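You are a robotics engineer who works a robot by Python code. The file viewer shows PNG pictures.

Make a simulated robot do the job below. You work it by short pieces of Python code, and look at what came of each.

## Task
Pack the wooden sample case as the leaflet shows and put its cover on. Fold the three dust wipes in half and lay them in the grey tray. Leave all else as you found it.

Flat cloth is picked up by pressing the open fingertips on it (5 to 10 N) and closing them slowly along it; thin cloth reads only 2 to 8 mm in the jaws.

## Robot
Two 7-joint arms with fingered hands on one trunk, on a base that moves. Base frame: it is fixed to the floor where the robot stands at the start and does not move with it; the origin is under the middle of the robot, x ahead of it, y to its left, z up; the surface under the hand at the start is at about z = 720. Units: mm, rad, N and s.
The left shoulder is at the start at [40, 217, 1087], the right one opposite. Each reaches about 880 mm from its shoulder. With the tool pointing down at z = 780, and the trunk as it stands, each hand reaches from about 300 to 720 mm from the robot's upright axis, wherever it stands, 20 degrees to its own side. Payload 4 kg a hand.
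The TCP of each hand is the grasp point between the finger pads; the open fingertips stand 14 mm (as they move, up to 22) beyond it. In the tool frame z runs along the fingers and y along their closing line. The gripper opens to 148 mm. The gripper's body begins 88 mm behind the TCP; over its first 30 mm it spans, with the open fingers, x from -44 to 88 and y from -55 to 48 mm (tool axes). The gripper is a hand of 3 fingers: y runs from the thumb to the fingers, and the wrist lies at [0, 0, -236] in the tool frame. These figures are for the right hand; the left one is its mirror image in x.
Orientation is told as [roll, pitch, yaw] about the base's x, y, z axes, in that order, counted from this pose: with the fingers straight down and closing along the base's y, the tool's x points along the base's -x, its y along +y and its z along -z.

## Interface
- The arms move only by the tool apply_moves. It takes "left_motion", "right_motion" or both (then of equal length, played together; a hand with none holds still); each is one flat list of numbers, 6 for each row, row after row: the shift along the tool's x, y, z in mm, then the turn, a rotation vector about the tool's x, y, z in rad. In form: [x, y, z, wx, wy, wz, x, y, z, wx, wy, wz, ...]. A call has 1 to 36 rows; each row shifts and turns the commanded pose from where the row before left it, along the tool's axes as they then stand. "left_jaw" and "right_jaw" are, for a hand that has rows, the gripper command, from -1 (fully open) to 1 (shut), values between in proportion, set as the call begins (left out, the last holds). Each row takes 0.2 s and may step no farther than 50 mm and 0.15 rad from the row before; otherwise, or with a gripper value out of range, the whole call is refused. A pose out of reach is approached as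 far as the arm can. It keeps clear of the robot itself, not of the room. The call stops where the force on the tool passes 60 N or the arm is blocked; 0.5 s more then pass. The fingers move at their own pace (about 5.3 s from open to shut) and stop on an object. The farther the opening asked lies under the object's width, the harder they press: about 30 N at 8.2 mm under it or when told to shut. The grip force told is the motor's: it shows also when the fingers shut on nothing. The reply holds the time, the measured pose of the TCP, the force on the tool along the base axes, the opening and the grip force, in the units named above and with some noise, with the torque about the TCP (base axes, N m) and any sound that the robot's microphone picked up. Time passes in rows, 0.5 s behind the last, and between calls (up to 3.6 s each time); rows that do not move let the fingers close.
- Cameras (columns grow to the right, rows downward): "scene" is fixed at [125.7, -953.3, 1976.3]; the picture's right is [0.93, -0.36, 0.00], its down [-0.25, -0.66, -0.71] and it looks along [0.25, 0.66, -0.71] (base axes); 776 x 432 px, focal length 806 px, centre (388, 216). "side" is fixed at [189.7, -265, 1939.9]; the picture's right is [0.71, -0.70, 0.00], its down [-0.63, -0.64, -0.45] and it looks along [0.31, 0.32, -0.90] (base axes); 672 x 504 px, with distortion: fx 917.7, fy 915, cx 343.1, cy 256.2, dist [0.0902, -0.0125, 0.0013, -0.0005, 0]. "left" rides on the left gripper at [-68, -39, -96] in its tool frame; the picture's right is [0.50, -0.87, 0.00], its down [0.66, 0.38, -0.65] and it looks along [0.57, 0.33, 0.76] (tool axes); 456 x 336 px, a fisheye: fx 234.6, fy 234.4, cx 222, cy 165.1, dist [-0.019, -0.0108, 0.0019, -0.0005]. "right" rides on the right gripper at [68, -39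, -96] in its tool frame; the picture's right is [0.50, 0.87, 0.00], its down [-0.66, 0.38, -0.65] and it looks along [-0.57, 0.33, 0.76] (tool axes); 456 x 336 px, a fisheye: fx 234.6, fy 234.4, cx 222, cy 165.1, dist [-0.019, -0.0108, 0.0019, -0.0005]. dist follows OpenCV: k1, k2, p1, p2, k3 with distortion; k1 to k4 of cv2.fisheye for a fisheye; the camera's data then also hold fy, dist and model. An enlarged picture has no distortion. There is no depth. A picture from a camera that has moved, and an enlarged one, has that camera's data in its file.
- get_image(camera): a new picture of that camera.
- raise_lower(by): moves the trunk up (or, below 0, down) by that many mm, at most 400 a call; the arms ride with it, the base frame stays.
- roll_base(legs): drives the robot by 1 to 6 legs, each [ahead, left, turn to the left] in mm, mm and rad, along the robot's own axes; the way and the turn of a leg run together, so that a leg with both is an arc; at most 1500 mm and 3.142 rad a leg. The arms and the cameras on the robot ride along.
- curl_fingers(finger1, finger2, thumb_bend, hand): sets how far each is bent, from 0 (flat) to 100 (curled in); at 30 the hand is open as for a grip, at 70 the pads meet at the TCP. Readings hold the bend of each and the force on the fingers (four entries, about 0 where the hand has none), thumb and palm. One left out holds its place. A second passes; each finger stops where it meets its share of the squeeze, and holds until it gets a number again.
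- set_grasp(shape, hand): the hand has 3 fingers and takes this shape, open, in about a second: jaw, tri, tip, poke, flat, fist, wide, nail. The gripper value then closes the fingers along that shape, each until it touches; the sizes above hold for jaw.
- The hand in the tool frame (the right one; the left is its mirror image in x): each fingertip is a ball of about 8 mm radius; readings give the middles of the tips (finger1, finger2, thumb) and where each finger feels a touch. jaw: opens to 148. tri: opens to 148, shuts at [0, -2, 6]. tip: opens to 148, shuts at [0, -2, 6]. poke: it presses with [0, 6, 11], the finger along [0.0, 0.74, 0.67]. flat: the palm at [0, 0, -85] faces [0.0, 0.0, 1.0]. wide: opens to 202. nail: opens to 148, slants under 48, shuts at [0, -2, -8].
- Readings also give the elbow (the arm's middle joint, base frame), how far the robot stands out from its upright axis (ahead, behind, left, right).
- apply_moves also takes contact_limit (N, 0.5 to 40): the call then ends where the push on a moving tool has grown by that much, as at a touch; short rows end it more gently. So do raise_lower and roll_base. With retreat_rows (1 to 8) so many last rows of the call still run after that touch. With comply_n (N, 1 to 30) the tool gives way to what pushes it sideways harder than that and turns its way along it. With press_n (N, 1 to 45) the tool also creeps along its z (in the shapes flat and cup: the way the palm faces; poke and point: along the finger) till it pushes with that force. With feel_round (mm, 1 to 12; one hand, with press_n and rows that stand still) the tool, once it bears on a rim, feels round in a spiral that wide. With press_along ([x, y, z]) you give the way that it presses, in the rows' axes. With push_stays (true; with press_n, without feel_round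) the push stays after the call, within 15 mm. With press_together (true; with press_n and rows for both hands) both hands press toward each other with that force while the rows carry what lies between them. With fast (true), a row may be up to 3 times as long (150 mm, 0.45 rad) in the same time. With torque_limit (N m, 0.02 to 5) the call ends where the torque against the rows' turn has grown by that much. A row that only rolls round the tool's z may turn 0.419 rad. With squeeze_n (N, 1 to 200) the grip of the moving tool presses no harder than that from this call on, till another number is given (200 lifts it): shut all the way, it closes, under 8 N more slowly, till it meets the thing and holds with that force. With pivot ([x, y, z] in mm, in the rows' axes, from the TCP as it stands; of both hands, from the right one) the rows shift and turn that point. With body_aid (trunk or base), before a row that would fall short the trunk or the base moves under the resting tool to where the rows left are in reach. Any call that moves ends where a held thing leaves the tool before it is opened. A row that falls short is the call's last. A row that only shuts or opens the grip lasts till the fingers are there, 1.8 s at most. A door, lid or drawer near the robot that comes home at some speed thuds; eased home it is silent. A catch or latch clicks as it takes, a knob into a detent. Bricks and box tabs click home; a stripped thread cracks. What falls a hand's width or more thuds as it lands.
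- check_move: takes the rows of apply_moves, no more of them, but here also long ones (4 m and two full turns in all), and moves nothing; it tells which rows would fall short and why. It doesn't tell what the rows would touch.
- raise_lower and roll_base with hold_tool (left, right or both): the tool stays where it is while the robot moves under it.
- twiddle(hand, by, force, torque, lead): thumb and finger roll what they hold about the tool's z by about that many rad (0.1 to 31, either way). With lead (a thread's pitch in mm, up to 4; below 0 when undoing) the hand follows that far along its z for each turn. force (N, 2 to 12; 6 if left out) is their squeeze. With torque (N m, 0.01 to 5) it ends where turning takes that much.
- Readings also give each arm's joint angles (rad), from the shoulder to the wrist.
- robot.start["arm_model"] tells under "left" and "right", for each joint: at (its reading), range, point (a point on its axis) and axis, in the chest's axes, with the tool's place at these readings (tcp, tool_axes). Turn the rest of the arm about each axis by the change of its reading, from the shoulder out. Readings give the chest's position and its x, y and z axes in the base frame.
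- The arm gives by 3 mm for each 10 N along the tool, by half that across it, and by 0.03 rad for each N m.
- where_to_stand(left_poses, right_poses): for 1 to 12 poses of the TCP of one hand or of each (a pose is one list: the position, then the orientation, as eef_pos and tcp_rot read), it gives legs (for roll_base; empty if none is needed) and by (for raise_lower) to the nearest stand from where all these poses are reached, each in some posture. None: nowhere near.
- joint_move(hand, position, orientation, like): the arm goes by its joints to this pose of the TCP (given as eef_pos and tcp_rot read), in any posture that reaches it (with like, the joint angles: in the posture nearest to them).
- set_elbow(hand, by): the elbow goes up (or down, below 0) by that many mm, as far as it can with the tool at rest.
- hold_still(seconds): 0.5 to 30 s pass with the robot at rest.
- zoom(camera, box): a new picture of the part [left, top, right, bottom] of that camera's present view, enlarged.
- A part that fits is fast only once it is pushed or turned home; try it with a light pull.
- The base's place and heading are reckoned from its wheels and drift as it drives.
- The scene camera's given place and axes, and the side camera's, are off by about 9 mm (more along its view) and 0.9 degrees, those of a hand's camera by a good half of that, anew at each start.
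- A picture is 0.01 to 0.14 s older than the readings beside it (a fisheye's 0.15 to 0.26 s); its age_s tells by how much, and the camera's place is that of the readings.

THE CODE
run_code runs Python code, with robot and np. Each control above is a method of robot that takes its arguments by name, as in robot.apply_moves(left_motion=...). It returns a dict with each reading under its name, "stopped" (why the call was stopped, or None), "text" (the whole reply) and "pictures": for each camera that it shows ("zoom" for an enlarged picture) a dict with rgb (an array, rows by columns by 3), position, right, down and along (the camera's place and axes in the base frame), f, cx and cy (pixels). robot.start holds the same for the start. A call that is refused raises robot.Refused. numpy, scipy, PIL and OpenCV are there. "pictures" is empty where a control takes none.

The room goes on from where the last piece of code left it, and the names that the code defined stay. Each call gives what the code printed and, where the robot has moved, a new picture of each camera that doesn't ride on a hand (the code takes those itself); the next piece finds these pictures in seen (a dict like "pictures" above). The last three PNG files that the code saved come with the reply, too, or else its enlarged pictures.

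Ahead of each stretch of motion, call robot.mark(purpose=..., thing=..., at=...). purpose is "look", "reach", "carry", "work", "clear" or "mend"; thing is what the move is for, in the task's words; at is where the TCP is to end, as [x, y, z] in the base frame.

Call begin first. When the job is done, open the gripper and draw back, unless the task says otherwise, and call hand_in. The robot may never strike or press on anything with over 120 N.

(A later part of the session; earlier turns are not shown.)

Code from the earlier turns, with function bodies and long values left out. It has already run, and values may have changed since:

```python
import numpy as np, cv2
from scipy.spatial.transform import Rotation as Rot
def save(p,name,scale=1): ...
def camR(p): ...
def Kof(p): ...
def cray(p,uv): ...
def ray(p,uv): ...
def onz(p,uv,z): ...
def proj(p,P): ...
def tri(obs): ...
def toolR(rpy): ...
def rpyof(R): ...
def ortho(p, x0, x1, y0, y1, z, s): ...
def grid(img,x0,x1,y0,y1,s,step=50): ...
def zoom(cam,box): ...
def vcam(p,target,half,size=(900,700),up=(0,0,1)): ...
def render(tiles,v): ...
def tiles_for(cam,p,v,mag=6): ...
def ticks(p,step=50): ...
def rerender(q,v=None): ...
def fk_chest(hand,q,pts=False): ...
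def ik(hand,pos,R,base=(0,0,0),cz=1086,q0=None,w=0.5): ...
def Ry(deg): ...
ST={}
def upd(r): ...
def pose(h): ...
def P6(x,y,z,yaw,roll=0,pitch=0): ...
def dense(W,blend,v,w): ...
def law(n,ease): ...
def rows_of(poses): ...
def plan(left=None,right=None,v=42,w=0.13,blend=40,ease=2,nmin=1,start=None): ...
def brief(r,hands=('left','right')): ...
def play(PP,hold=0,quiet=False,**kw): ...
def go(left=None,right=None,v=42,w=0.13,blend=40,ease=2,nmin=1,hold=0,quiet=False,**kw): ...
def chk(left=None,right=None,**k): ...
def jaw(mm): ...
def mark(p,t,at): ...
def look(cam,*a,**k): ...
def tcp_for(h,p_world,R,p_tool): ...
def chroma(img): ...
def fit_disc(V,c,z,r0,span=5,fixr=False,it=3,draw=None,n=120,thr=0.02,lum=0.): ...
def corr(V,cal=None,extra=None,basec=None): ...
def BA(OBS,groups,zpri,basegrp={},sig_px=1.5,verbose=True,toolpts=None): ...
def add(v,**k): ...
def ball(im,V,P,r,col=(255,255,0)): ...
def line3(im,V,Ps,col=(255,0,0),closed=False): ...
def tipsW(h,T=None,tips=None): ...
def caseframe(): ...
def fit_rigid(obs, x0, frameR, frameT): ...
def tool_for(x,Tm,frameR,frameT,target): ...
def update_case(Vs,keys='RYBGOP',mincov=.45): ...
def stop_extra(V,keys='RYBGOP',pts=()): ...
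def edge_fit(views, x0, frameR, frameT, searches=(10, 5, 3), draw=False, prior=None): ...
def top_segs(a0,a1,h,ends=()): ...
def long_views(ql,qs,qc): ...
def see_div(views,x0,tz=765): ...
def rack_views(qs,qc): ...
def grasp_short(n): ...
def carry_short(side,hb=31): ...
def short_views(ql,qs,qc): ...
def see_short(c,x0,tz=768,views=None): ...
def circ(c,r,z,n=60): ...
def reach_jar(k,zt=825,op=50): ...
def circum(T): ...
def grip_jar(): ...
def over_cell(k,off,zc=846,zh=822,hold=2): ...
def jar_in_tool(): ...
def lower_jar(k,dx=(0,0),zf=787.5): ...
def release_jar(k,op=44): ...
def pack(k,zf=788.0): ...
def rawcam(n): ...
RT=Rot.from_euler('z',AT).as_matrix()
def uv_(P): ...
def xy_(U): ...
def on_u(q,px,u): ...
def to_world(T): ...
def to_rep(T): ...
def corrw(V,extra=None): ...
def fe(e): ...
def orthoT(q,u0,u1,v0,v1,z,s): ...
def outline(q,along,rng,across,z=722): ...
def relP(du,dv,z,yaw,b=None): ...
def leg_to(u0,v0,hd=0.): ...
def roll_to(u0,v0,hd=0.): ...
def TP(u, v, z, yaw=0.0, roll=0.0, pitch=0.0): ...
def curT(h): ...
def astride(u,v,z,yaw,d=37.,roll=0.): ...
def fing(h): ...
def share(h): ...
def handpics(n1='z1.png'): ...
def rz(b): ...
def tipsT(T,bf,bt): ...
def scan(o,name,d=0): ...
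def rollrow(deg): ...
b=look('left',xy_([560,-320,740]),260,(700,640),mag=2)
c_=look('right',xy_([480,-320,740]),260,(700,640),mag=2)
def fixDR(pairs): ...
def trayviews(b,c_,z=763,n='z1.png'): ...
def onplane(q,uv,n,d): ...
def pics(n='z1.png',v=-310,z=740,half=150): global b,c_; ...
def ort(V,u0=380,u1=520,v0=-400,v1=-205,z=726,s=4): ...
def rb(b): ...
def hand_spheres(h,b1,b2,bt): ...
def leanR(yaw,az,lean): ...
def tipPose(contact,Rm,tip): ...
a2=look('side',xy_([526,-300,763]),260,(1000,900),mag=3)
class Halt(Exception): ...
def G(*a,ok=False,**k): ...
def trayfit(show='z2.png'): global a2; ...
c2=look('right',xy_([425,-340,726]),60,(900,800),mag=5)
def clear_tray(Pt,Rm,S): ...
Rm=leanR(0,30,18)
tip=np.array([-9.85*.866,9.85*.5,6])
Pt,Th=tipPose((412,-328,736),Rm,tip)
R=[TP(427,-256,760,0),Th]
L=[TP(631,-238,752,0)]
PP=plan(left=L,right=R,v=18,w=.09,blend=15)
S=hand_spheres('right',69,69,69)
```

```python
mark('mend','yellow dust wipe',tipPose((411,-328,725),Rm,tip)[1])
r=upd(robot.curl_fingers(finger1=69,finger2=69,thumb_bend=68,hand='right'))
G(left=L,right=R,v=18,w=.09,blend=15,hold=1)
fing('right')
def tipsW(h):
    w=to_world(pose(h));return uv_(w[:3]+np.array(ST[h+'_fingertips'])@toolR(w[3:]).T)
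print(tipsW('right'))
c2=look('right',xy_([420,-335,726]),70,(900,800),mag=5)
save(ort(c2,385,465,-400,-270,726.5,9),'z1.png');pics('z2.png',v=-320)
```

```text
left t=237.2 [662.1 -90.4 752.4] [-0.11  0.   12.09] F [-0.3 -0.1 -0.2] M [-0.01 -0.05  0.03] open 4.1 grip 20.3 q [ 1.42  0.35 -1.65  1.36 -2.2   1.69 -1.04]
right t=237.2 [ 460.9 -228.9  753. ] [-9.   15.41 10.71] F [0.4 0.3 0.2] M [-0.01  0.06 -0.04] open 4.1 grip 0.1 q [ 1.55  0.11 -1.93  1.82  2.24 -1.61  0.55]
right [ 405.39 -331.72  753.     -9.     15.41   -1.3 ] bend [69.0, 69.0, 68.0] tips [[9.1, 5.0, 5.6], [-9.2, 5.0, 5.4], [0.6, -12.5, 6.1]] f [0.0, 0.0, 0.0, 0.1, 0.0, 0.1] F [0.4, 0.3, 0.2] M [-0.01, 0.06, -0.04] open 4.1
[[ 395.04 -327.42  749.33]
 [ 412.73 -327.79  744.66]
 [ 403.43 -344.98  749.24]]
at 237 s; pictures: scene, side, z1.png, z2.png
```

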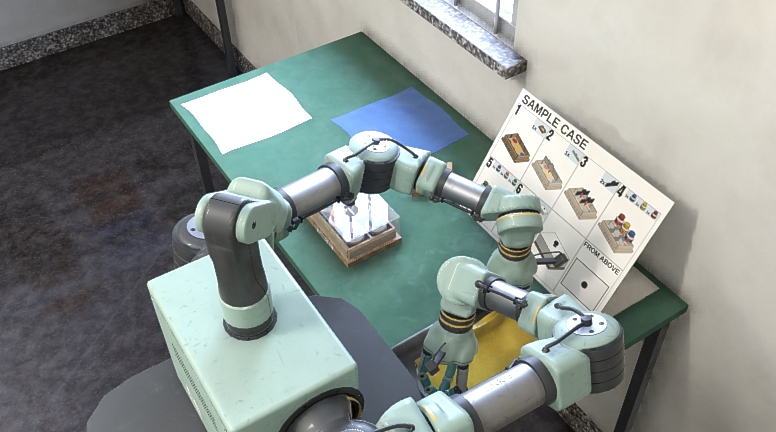

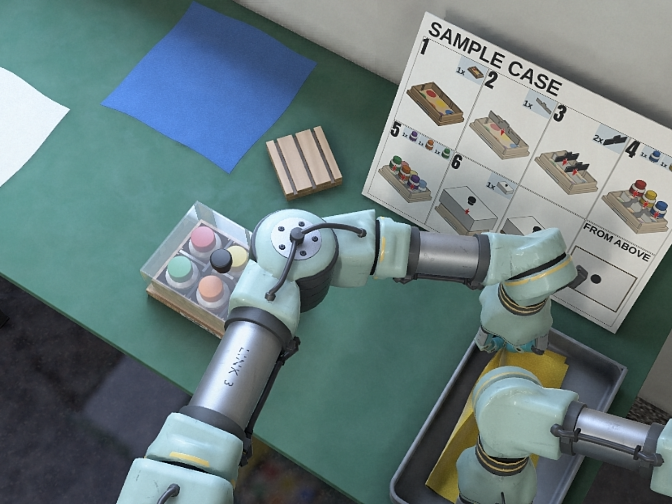

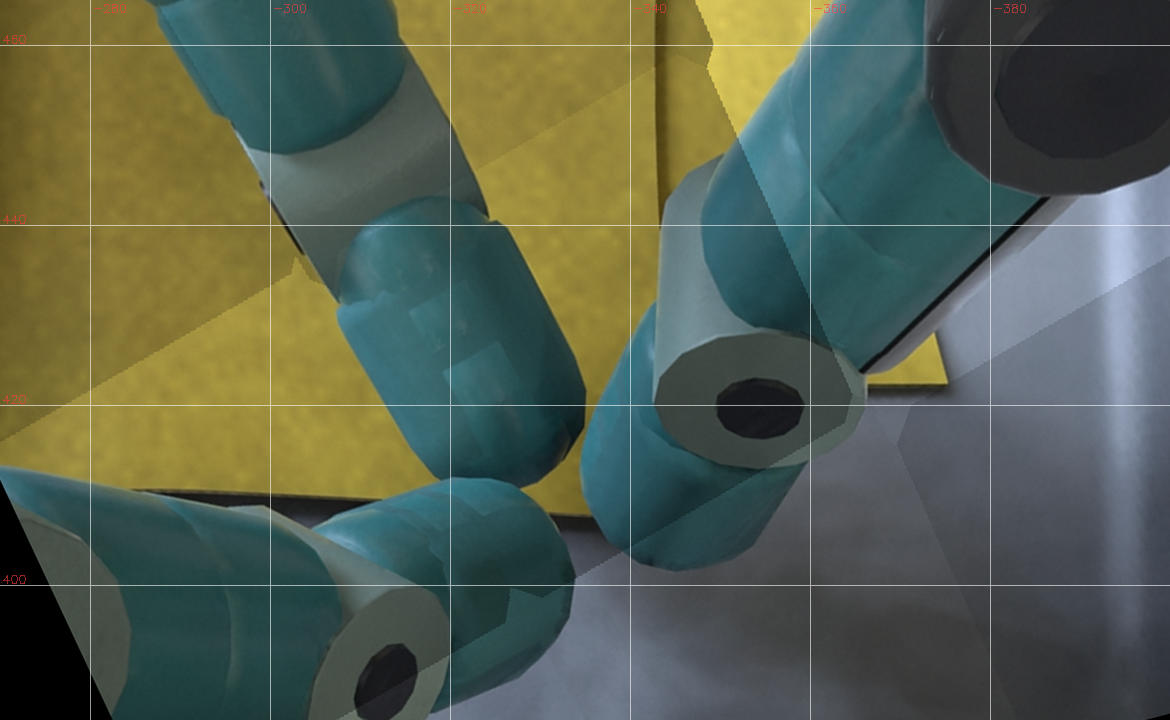

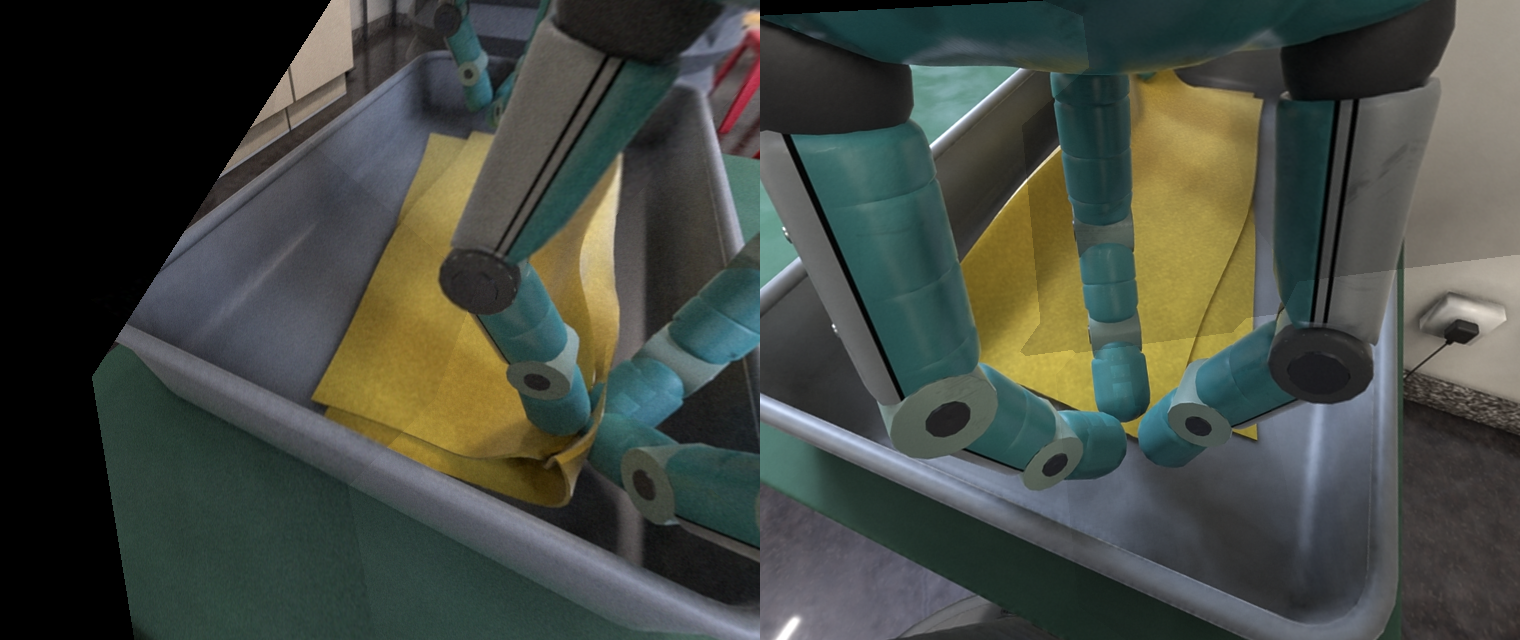

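```python
tip=np.array([-9.0,5.0,5.6]);Rm=leanR(-14,28,21);S=hand_spheres('right',69,69,68)
for ct,R_ in(((406.8,-331,725),Rm),((417.5,-355,725),leanR(-7,35,21))):
    Pt,T=tipPose(ct,R_,tip);print(clear_tray(Pt,R_,S)[0])
chk(right=[tipPose((406.8,-331,725),Rm,tip)[1],tipPose((417.5,-355,725),leanR(-7,35,21),tip)[1]],v=10,blend=3)
G(right=[tipPose((407.2,-331,735),Rm,tip)[1],tipPose((406.8,-331,728.5),Rm,tip)[1]],v=5,w=.09,blend=4,ease=1)
F0=np.array(ST['right_ft_force'])
r=upd(robot.apply_moves(right_motion=[0.]*6*6,press_n=2.5,press_along=[float(x) for x in toolR(pose('right')[3:]).T@[0,0,-1]]));brief(r,('right',));print(tipsW('right'),F0)
c2=look('right',xy_([420,-335,726]),70,(900,800),mag=5)
save(ort(c2,385,465,-400,-270,726.5,9),'z1.png');pics('z2.png',v=-320)
```

```text
{'near': 4.2, 'far': 191.9, 'left': 74.1, 'right': 27.7}
{'near': 12.2, 'far': 184.6, 'left': 98.6, 'right': 5.1}
7 rows every row is in reach
right fingertips at the last pose, as now bent (base frame): [[460.0, -250.0, 737.0], [477.0, -249.0, 732.0], [470.0, -266.0, 739.0]]
right t=238.6 [ 455.3 -230.9  745.2] [-14.61  15.7   -4.13] F [-0.2  0.   0.2] M [ 0.04 -0.02 -0.01] open 4.1 grip 0.0 q [ 1.57  0.08 -1.99  1.77  2.3  -1.57  0.72]
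right t=240.0 [ 454.8 -230.7  741.8] [-14.61  15.58  -4.13] F [0.5 0.4 1.6] M [ 0.02  0.02 -0.01] open 4.1 grip 0.0 q [ 1.56  0.08 -1.99  1.77  2.29 -1.56  0.72]
[[ 389.86 -325.98  737.81]
 [ 405.39 -330.48  732.87]
 [ 394.   -344.94  739.31]] [-0.2  0.   0.2]
at 242 s; pictures: scene, side, z1.png, z2.png
```

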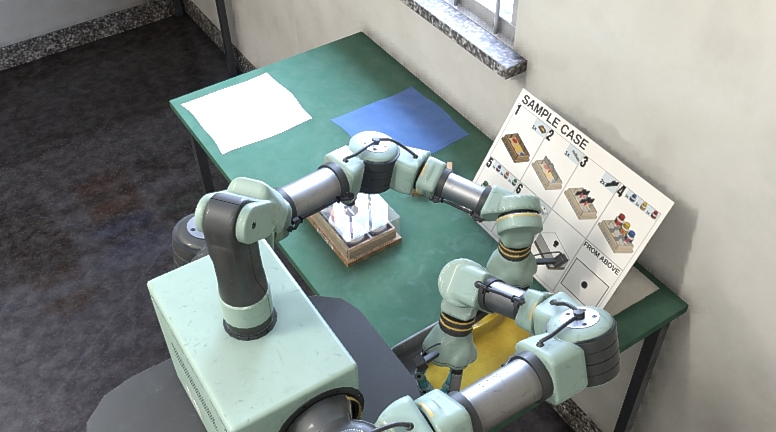

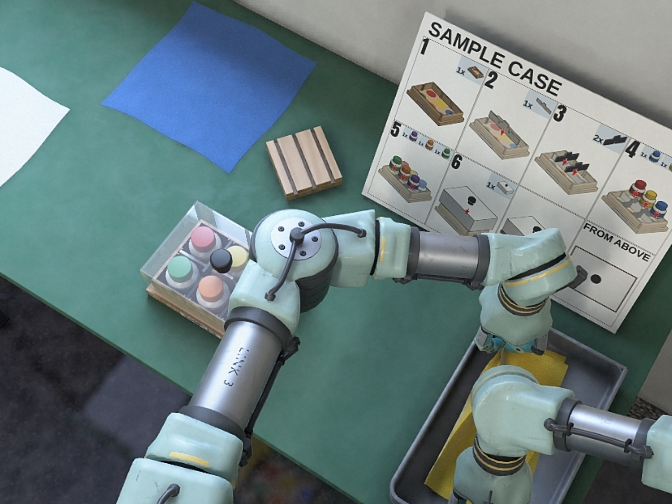

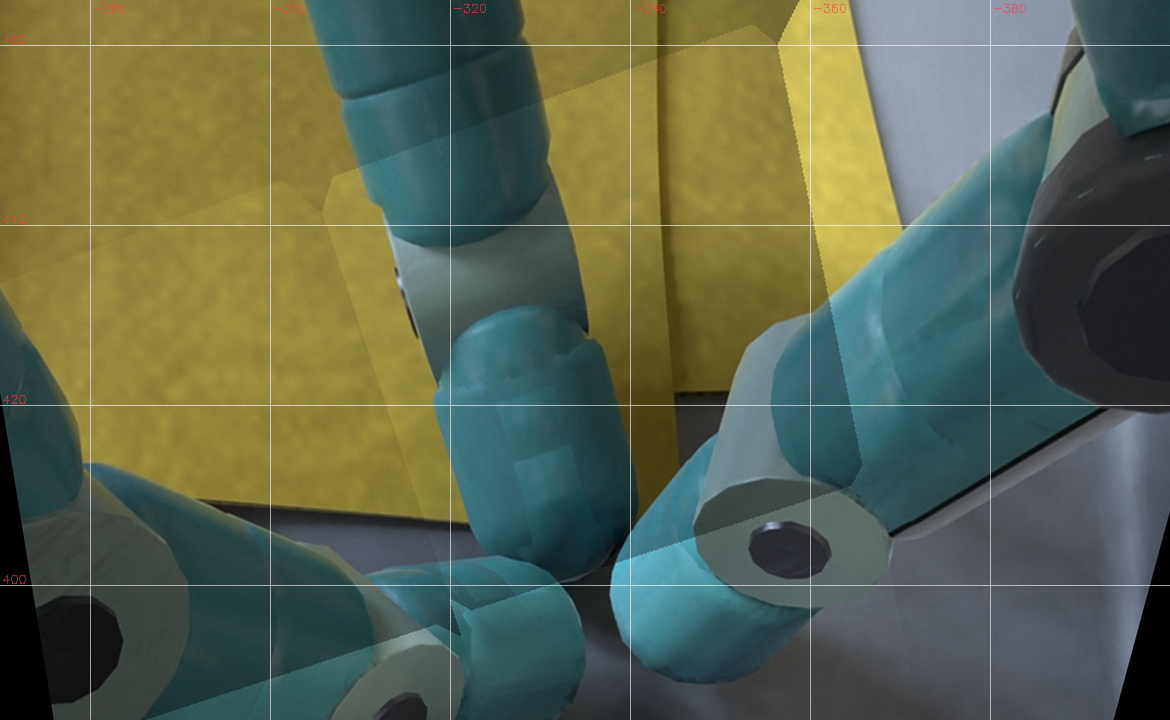

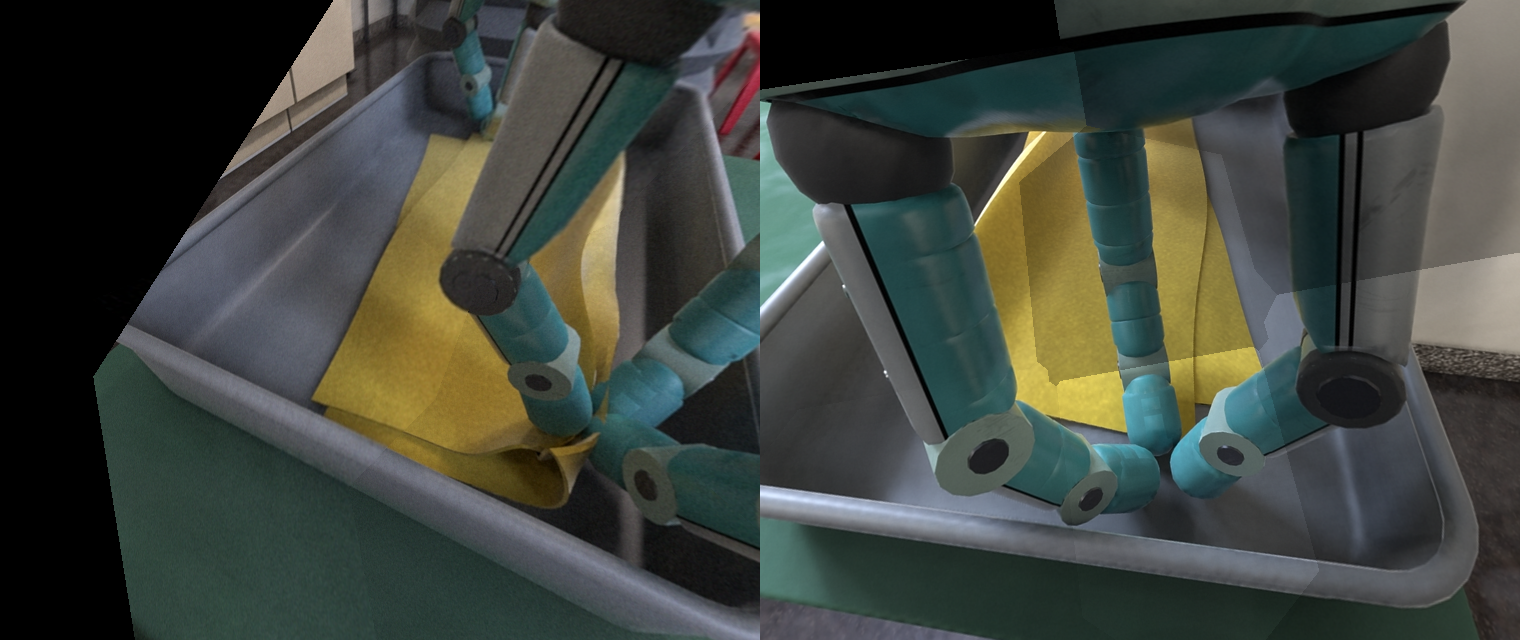

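```python
A0=ort(c2,385,465,-400,-290,726.5,7)
def shiftT(h,d,dyaw=0,piv=None):
    w=to_world(pose(h));P=uv_(w[:3]);Rm=RT.T@toolR(w[3:]);E=Rot.from_euler('z',dyaw,degrees=True).as_matrix()
    piv=P if piv is None else np.array(piv);P=piv+E@(P-piv)+d;return to_rep(np.r_[xy_(P),rpyof(RT@E@Rm)])
dn=lambda h:[float(x) for x in toolR(pose(h)[3:]).T@[0,0,-1]]
G(right=[shiftT('right',[4.2,-11.5,0],3,tipsW('right')[1])],v=4,ease=1,hold=1,press_n=2.5,press_along=dn('right'));print(tipsW('right'))
c2=look('right',xy_([420,-345,726]),70,(900,800),mag=5)
save(np.hstack([A0,ort(c2,385,465,-400,-290,726.5,7)]),'z1.png');pics('z2.png',v=-320)
```

```text
right t=243.1 [ 461.4 -241.7  740.8] [-14.61  15.81  -1.38] F [0.2 0.9 2. ] M [-0.03  0.09 -0.02] open 4.1 grip 0.1 q [ 1.56  0.1  -2.    1.77  2.29 -1.58  0.67]
[[ 393.72 -338.56  736.85]
 [ 408.37 -342.19  733.26]
 [ 398.77 -357.3   738.32]]
at 243 s; pictures: scene, side, z1.png, z2.png
```

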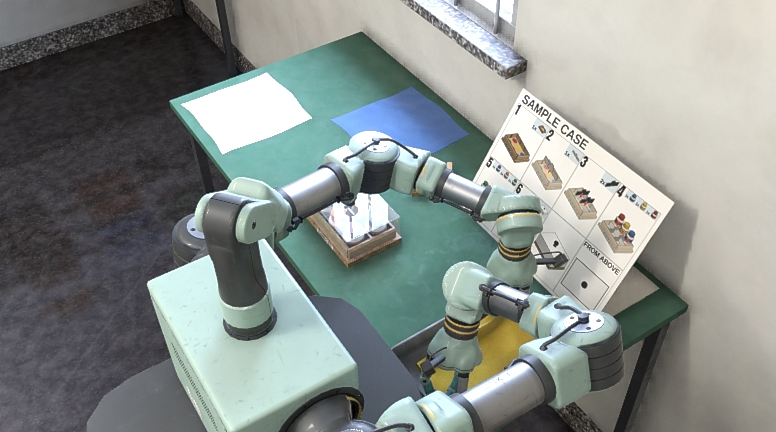

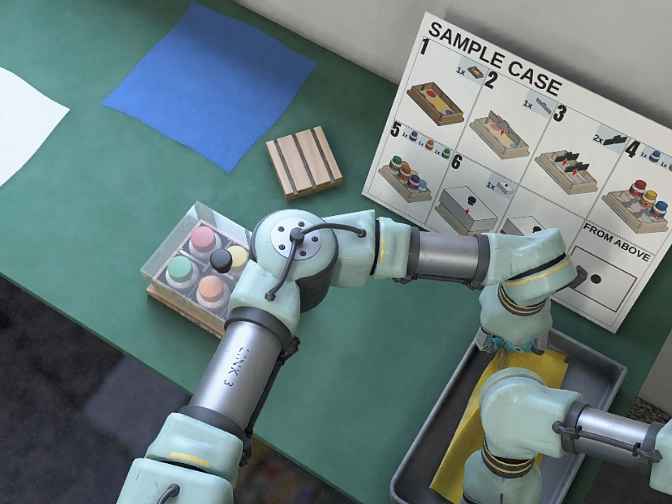

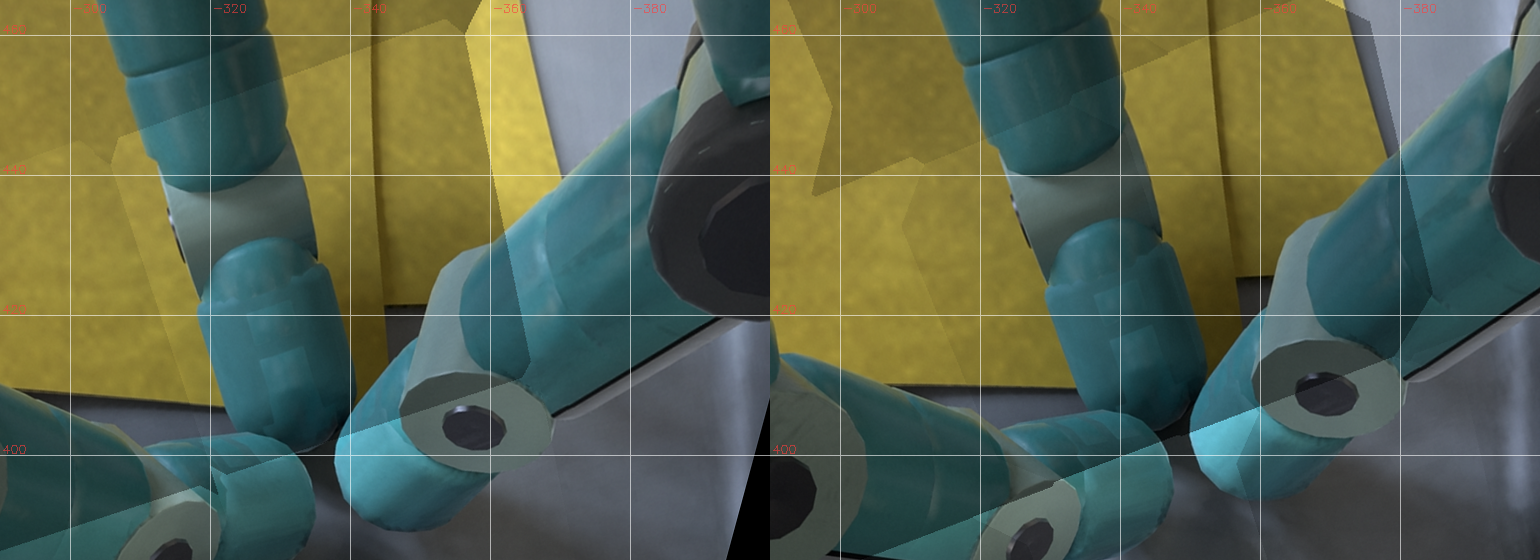

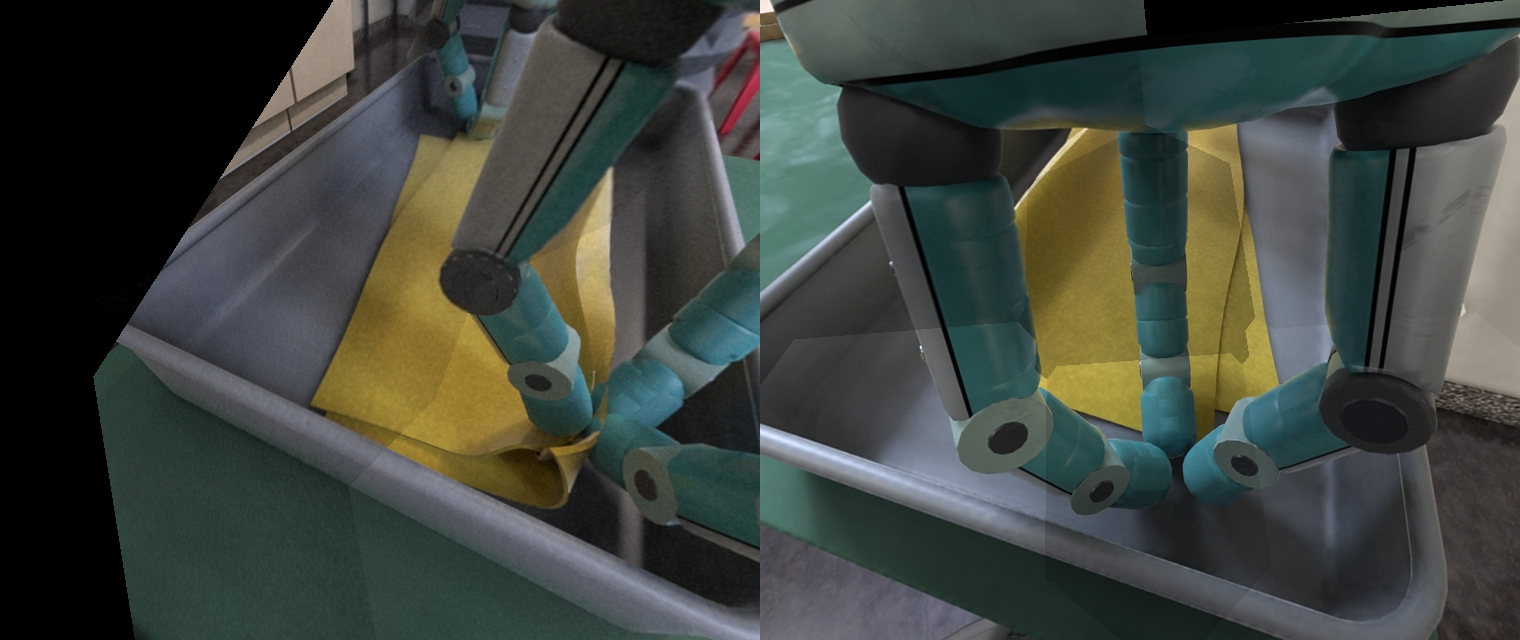

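```python
R=[shiftT('right',[1,2,9]),TP(420,-315,754,-25),TP(434,-292,748,-34),TP(434,-292,743.5,-34)]
chk(right=R+[TP(428,-266,741,-40),TP(415,-352,739,-40)],v=14,blend=6)
PP=plan(right=R,v=14,w=.12,blend=8);S=hand_spheres('right',69,69,68)
for T in PP['right']:
    w=to_world(T);cl,P,rr=clear_tray(uv_(w[:3]),RT.T@toolR(w[3:]),S);print(np.round(uv_(w[:3])),cl,round(float((P[:,2]-rr).min()),1))
save(c_,'z1.png')
```

```text
16 rows every row is in reach
right fingertips at the last pose, as now bent (base frame): [[469.0, -237.0, 732.0], [483.0, -245.0, 733.0], [469.0, -257.0, 732.0]]
[ 403. -344.  741.] {'near': 7.1, 'far': 188.4, 'left': 85.2, 'right': 16.2} 723.4
[ 404. -343.  745.] {'near': 7.9, 'far': 188.7, 'left': 86.0, 'right': 18.4} 727.3
[ 406. -339.  750.] {'near': 10.9, 'far': 189.9, 'left': 84.7, 'right': 23.6} 732.7
[ 410. -333.  751.] {'near': 14.6, 'far': 192.4, 'left': 79.6, 'right': 28.7} 734.9
[ 414. -326.  752.] {'near': 18.0, 'far': 196.0, 'left': 74.2, 'right': 33.9} 736.7
[ 418. -319.  753.] {'near': 21.5, 'far': 200.2, 'left': 68.3, 'right': 39.1} 738.4
[ 423. -309.  753.] {'near': 26.9, 'far': 199.5, 'left': 58.5, 'right': 47.0} 738.2
[ 430. -299.  750.] {'near': 31.8, 'far': 193.0, 'left': 47.3, 'right': 55.7} 735.6
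[ 434. -293.  747.] {'near': 33.5, 'far': 188.4, 'left': 39.8, 'right': 61.5} 732.9
[ 434. -292.  744.] {'near': 32.5, 'far': 186.9, 'left': 37.3, 'right': 61.2} 729.2
at 243 s; pictures: scene, side, z1.png
```

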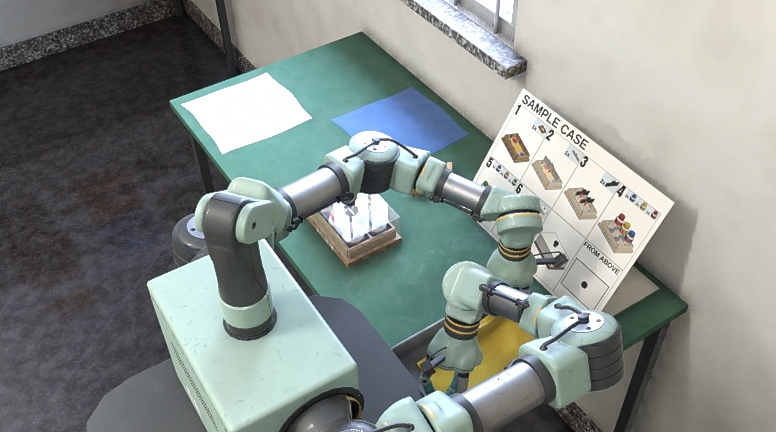

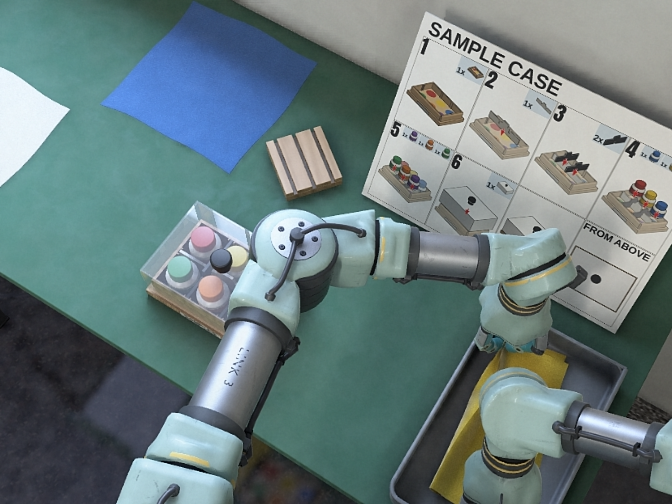

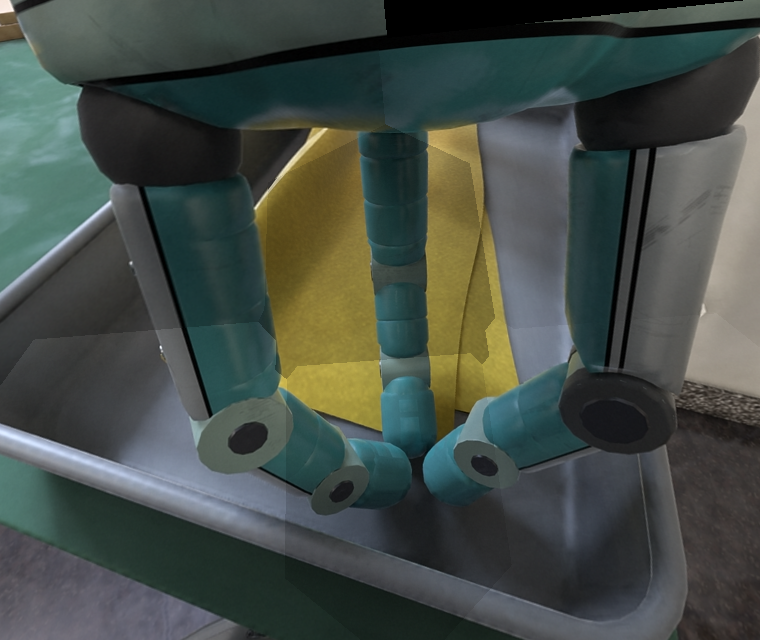

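```python
mark('mend','yellow dust wipe',TP(428,-269,741,-40))
R=[shiftT('right',[1,2,9]),TP(420,-317,754,-25),TP(434,-295,748,-34),TP(434,-295,743.5,-34)]
G(right=R,v=14,w=.12,blend=8)
r=upd(robot.apply_moves(right_motion=[0.]*6*3,press_n=3));fing('right')
c=curT('right')
G(right=[TP(c[0]-6.5,c[1]+26,c[2],-40)],v=8,ease=1,press_n=3)
c=curT('right')
G(right=[TP(c[0],c[1],c[2]+12,-40)],v=8,ease=1,hold=1,ok=True)
c2=look('right',xy_([420,-325,726]),80,(900,800),mag=4)
save(ort(c2,385,485,-400,-220,726.5,7),'z1.png');pics('z2.png',v=-300)
```

```text
right t=245.0 [ 481.3 -187.2  742.8] [  0.11  -0.11 -21.72] F [-0.1 -0.8  0. ] M [ 0.13 -0.03  0.01] open 4.1 grip 0.2 q [ 1.62  0.07 -2.01  1.93  1.83 -1.36  1.26]
right [ 433.8  -294.82  741.6     0.11   -0.11  -33.62] bend [69.0, 69.0, 68.0] tips [[9.1, 5.0, 5.6], [-7.8, 5.3, 6.0], [0.6, -12.5, 6.1]] f [0.0, 0.0, 0.1, 0.0, 0.0, 0.0] F [0.6, -0.5, 1.7] M [0.03, 0.07, 0.01] open 4.1
right t=247.2 [ 469.5 -163.4  741. ] [  0.23   0.   -28.07] F [ 1.3 -0.3  2.8] M [-0.1   0.14  0.02] open 3.2 grip 0.1 q [ 1.62 -0.   -2.01  1.89  1.85 -1.34  1.4 ]
STOPPED: stopped in row 3 (right hand): the held thing left the tool; the commanded pose is now the measured one
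right t=248.0 [ 468.6 -162.9  751.7] [ -0.4    0.   -28.19] F [ 0.  -0.2 -0.8] M [0.03 0.01 0.01] open 3.8 grip 0.0 q [ 1.65 -0.01 -2.    1.89  1.89 -1.35  1.39]
at 248 s; pictures: scene, side, z1.png, z2.png
```

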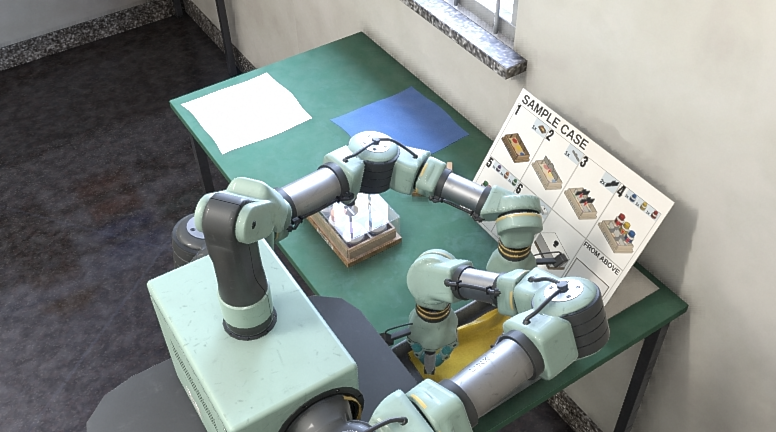

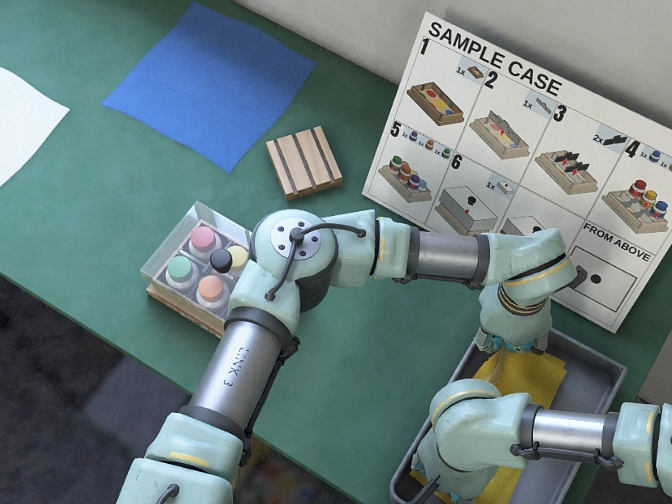

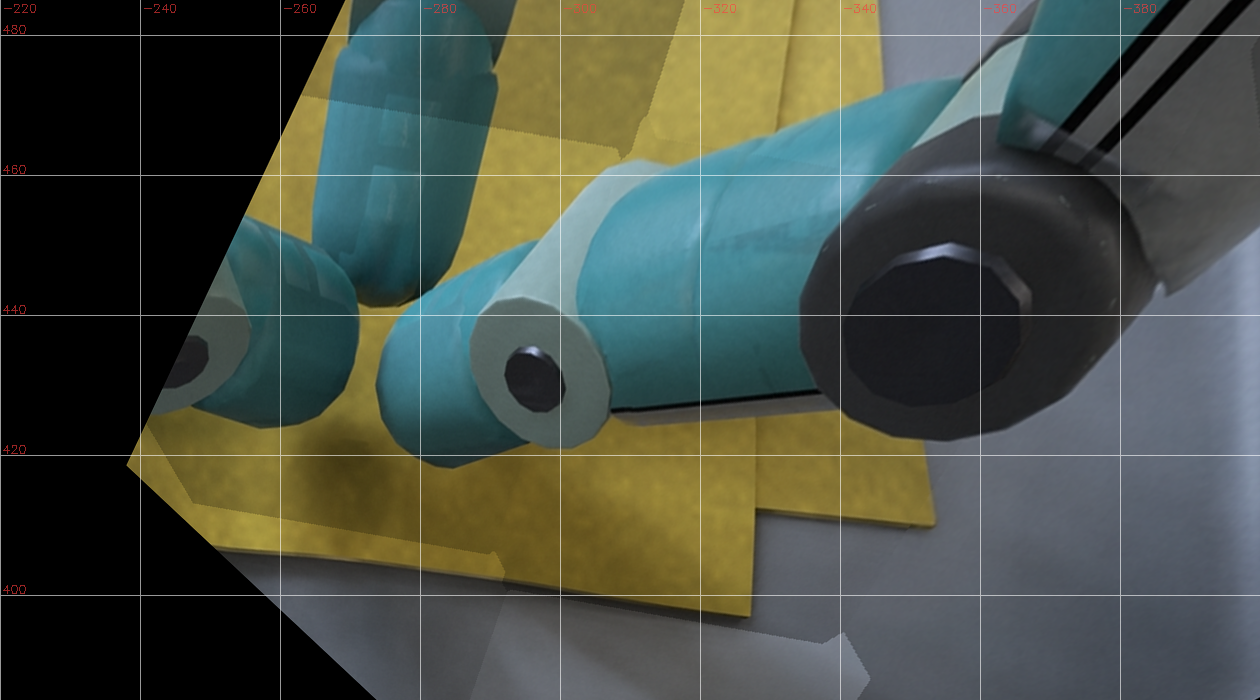

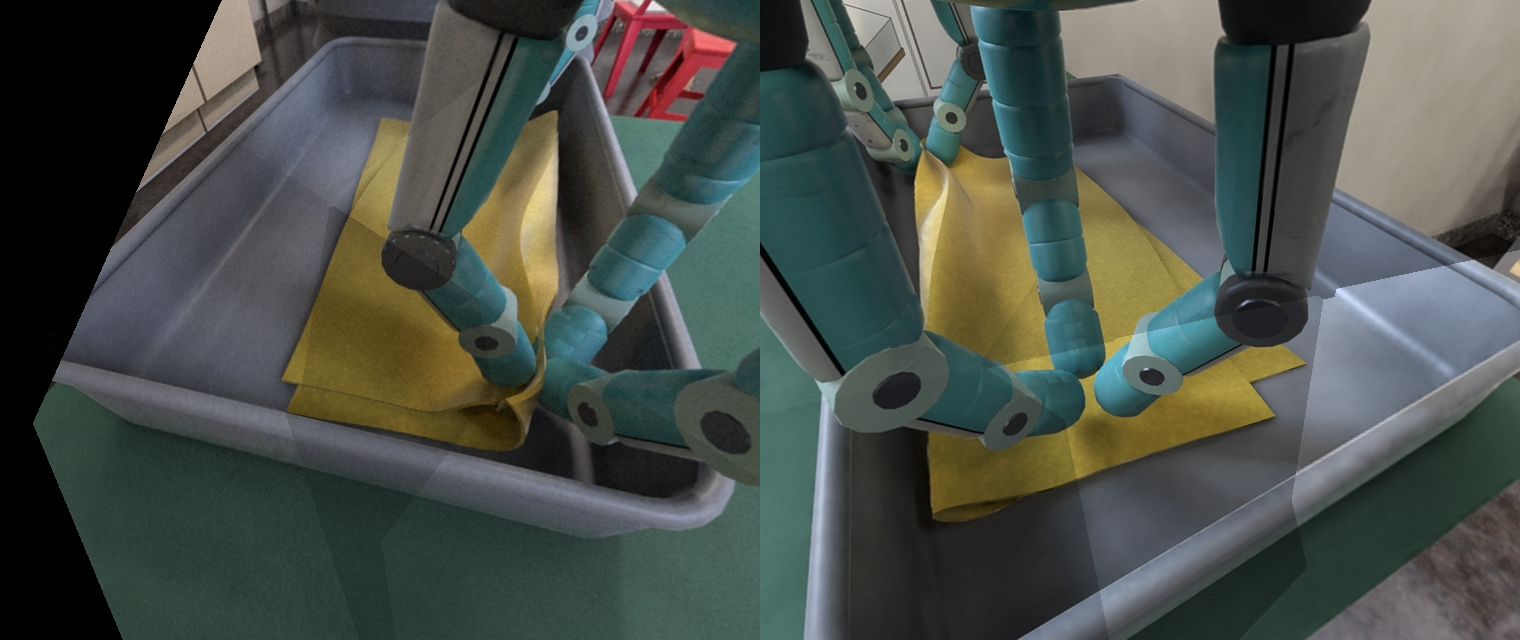

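```python
for yaw,lean,Cu,Cv,b1 in((-33,2,414,-349.5,56),(-36,2,413,-349.5,56),(-30,2,415,-349,56),(-33,4,414,-349.5,56)):
    Rm=leanR(yaw,27,lean);S=hand_spheres('right',b1,69,69)
    Pt=np.array([Cu,Cv,733.])-Rm@[0,0,6];cl,P,rr=clear_tray(Pt,Rm,S)
    print(yaw,lean,cl,[np.round(P[i],1) for i,s in enumerate(S) if s[1]==0])
save(c_,'z1.png')
```

```text
-33 2 {'near': 9.5, 'far': 201.5, 'left': 75.5, 'right': 8.6} [array([ 398.6, -319.3,  733. ]), array([ 423.8, -350. ,  732.7]), array([ 408.6, -357.8,  733.3])]
-36 2 {'near': 10.9, 'far': 202.5, 'left': 74.4, 'right': 9.5} [array([ 399.2, -318.5,  732.9]), array([ 422.8, -350.5,  732.7]), array([ 407.2, -357.5,  733.3])]
-30 2 {'near': 8.3, 'far': 200.6, 'left': 76.2, 'right': 8.3} [array([ 398.1, -319.6,  733.1]), array([ 424.8, -349. ,  732.7]), array([ 410.1, -357.5,  733.3])]
-33 4 {'near': 10.5, 'far': 198.4, 'left': 74.7, 'right': 9.6} [array([ 398.6, -319.3,  733. ]), array([ 423.8, -350. ,  732.4]), array([ 408.7, -357.8,  733.6])]
at 248 s; pictures: z1.png
```

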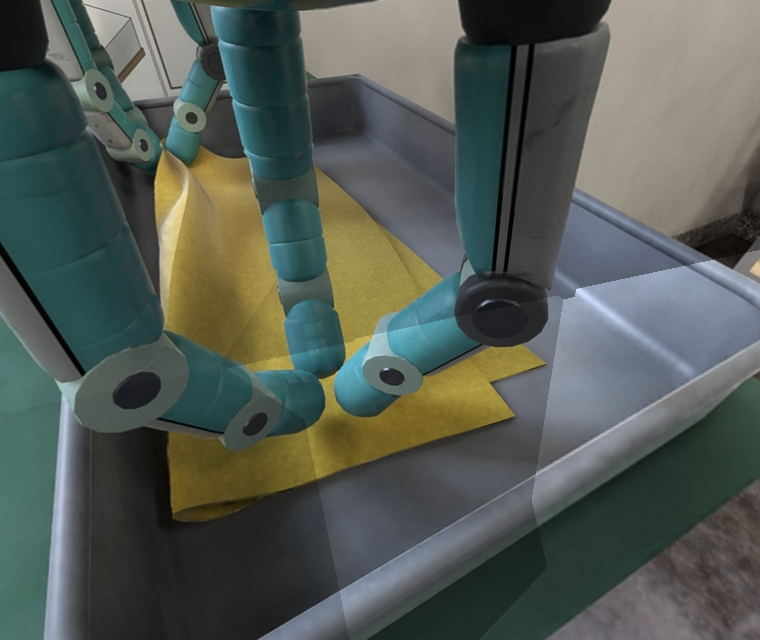

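```python
Rm=leanR(-31,27,2)
def CP(u,v,z): Pt=np.array([u,v,z-6.])-Rm@[0,0,6];return to_rep(np.r_[xy_(Pt),rpyof(RT@Rm)])
mark('mend','yellow dust wipe',CP(415,-349.3,739))
G(right=[CP(418,-335,751),CP(415,-349.3,745)],v=20,blend=10)
r=upd(robot.curl_fingers(finger1=56,hand='right'));fing('right');print(tipsW('right'))
c2=look('right',xy_([415,-335,726]),60,(900,800),mag=4)
im=ort(c2,385,465,-380,-290,726,9)
for p in tipsW('right'): cv2.circle(im,(int((-290-p[1])*9),int((465-p[0])*9)),5,(255,0,0),-1)
save(im,'z1.png')
```

```text
right t=249.9 [ 473.8 -244.7  745.3] [ -1.49   1.09 -19.08] F [0.2 0.5 0. ] M [-0.09  0.05  0.02] open 3.8 grip 0.1 q [ 1.64  0.2  -2.05  2.09  1.8  -1.35  1.24]
right [ 414.82 -349.88  745.2    -1.6     1.09  -31.1 ] bend [57.0, 69.0, 68.0] tips [[28.3, 15.6, 5.5], [-7.8, 5.3, 6.0], [0.0, -12.0, 5.8]] f [0.0, 0.0, 0.0, 0.1, 0.0, 0.1] F [0.2, 0.6, 0.4] M [-0.11, 0.04, 0.0] open 24.7
[[ 398.47 -321.98  739.8 ]
 [ 424.04 -349.45  738.91]
 [ 408.45 -360.23  739.74]]
at 251 s; pictures: scene, side, z1.png
```

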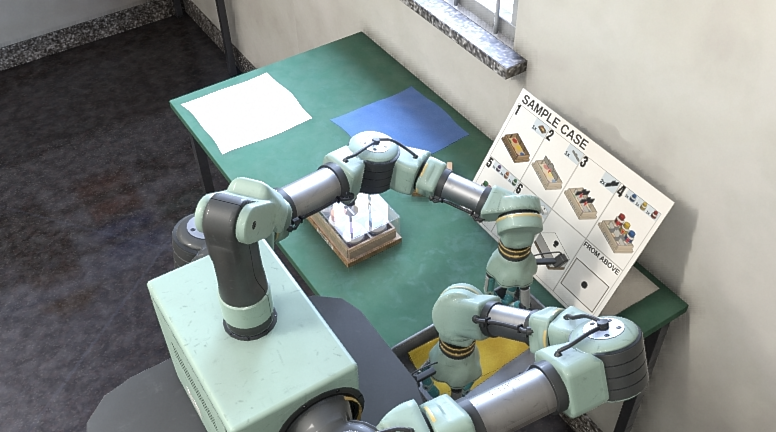

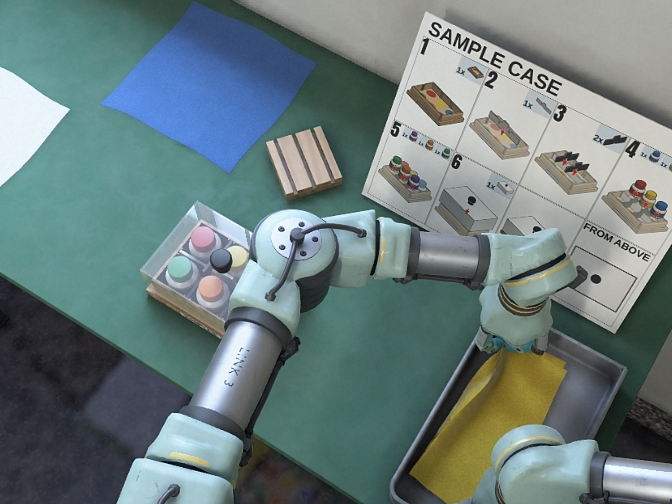

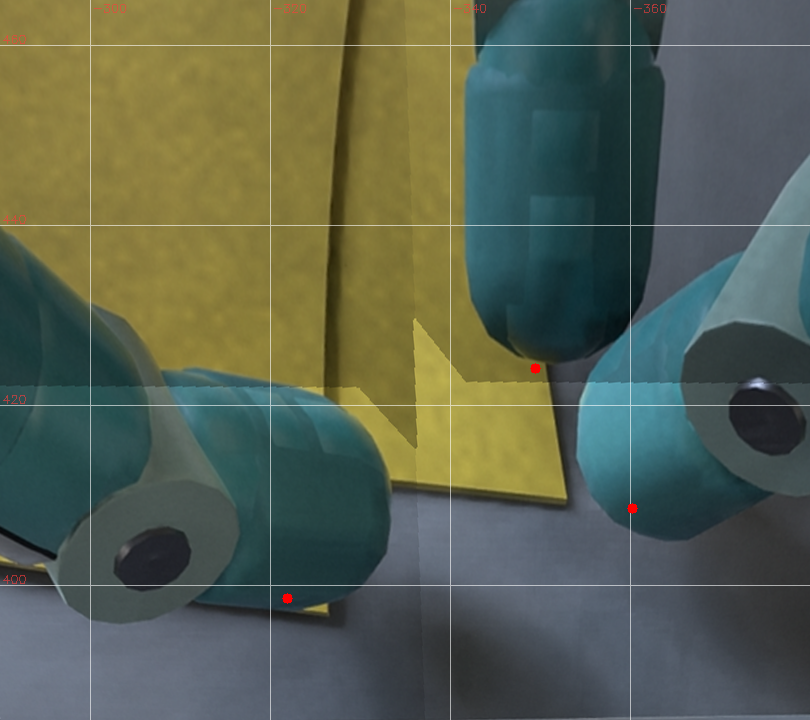

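```python
G(right=[CP(414.2,-348,741)],v=5,ease=1)
r=upd(robot.apply_moves(right_motion=[0.]*6*4,press_n=5));fing('right');print(tipsW('right'))
c2=look('right',xy_([425,-325,726]),80,(900,800),mag=4);A0=ort(c2,385,485,-380,-270,726,6.5)
if not r.get('stopped'):
    r=upd(robot.curl_fingers(finger1=64,hand='right'));fing('right');print(tipsW('right'))
c2=look('right',xy_([425,-325,726]),80,(900,800),mag=4)
save(np.hstack([A0,ort(c2,385,485,-380,-270,726,6.5)]),'z1.png');pics('z2.png',v=-300)
```

```text
right t=251.6 [ 473.5 -242.5  741. ] [ -1.6    1.09 -19.08] F [ 0.1 -0.2 -0.4] M [0.03 0.03 0.02] open 25.7 grip 0.1 q [ 1.63  0.19 -2.05  2.08  1.8  -1.35  1.24]
right [ 414.67 -347.19  739.7    -1.38    1.2   -31.1 ] bend [56.0, 69.0, 68.0] tips [[29.1, 15.9, 6.6], [-7.8, 5.3, 6.0], [0.0, -12.0, 5.8]] f [0.0, 0.0, 0.0, 0.0, 0.1, 0.0] F [-0.2, 0.1, 4.9] M [0.08, 0.05, 0.02] open 25.4
[[ 397.76 -318.61  733.33]
 [ 423.9  -346.74  733.41]
 [ 408.31 -357.52  734.19]]
right [ 414.64 -346.87  739.7    -1.38    1.32  -31.1 ] bend [64.0, 69.0, 68.0] tips [[17.0, 10.1, 6.0], [-8.1, 3.8, 5.0], [0.0, -12.0, 5.8]] f [0.0, 0.0, 0.0, 0.1, 0.1, 0.0] F [-0.3, 0.3, 5.4] M [0.11, 0.03, 0.0] open 12.2
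[[ 405.1  -329.5   733.85]
 [ 423.37 -347.85  734.43]
 [ 408.26 -357.2   734.19]]
at 254 s; pictures: scene, side, z1.png, z2.png
```

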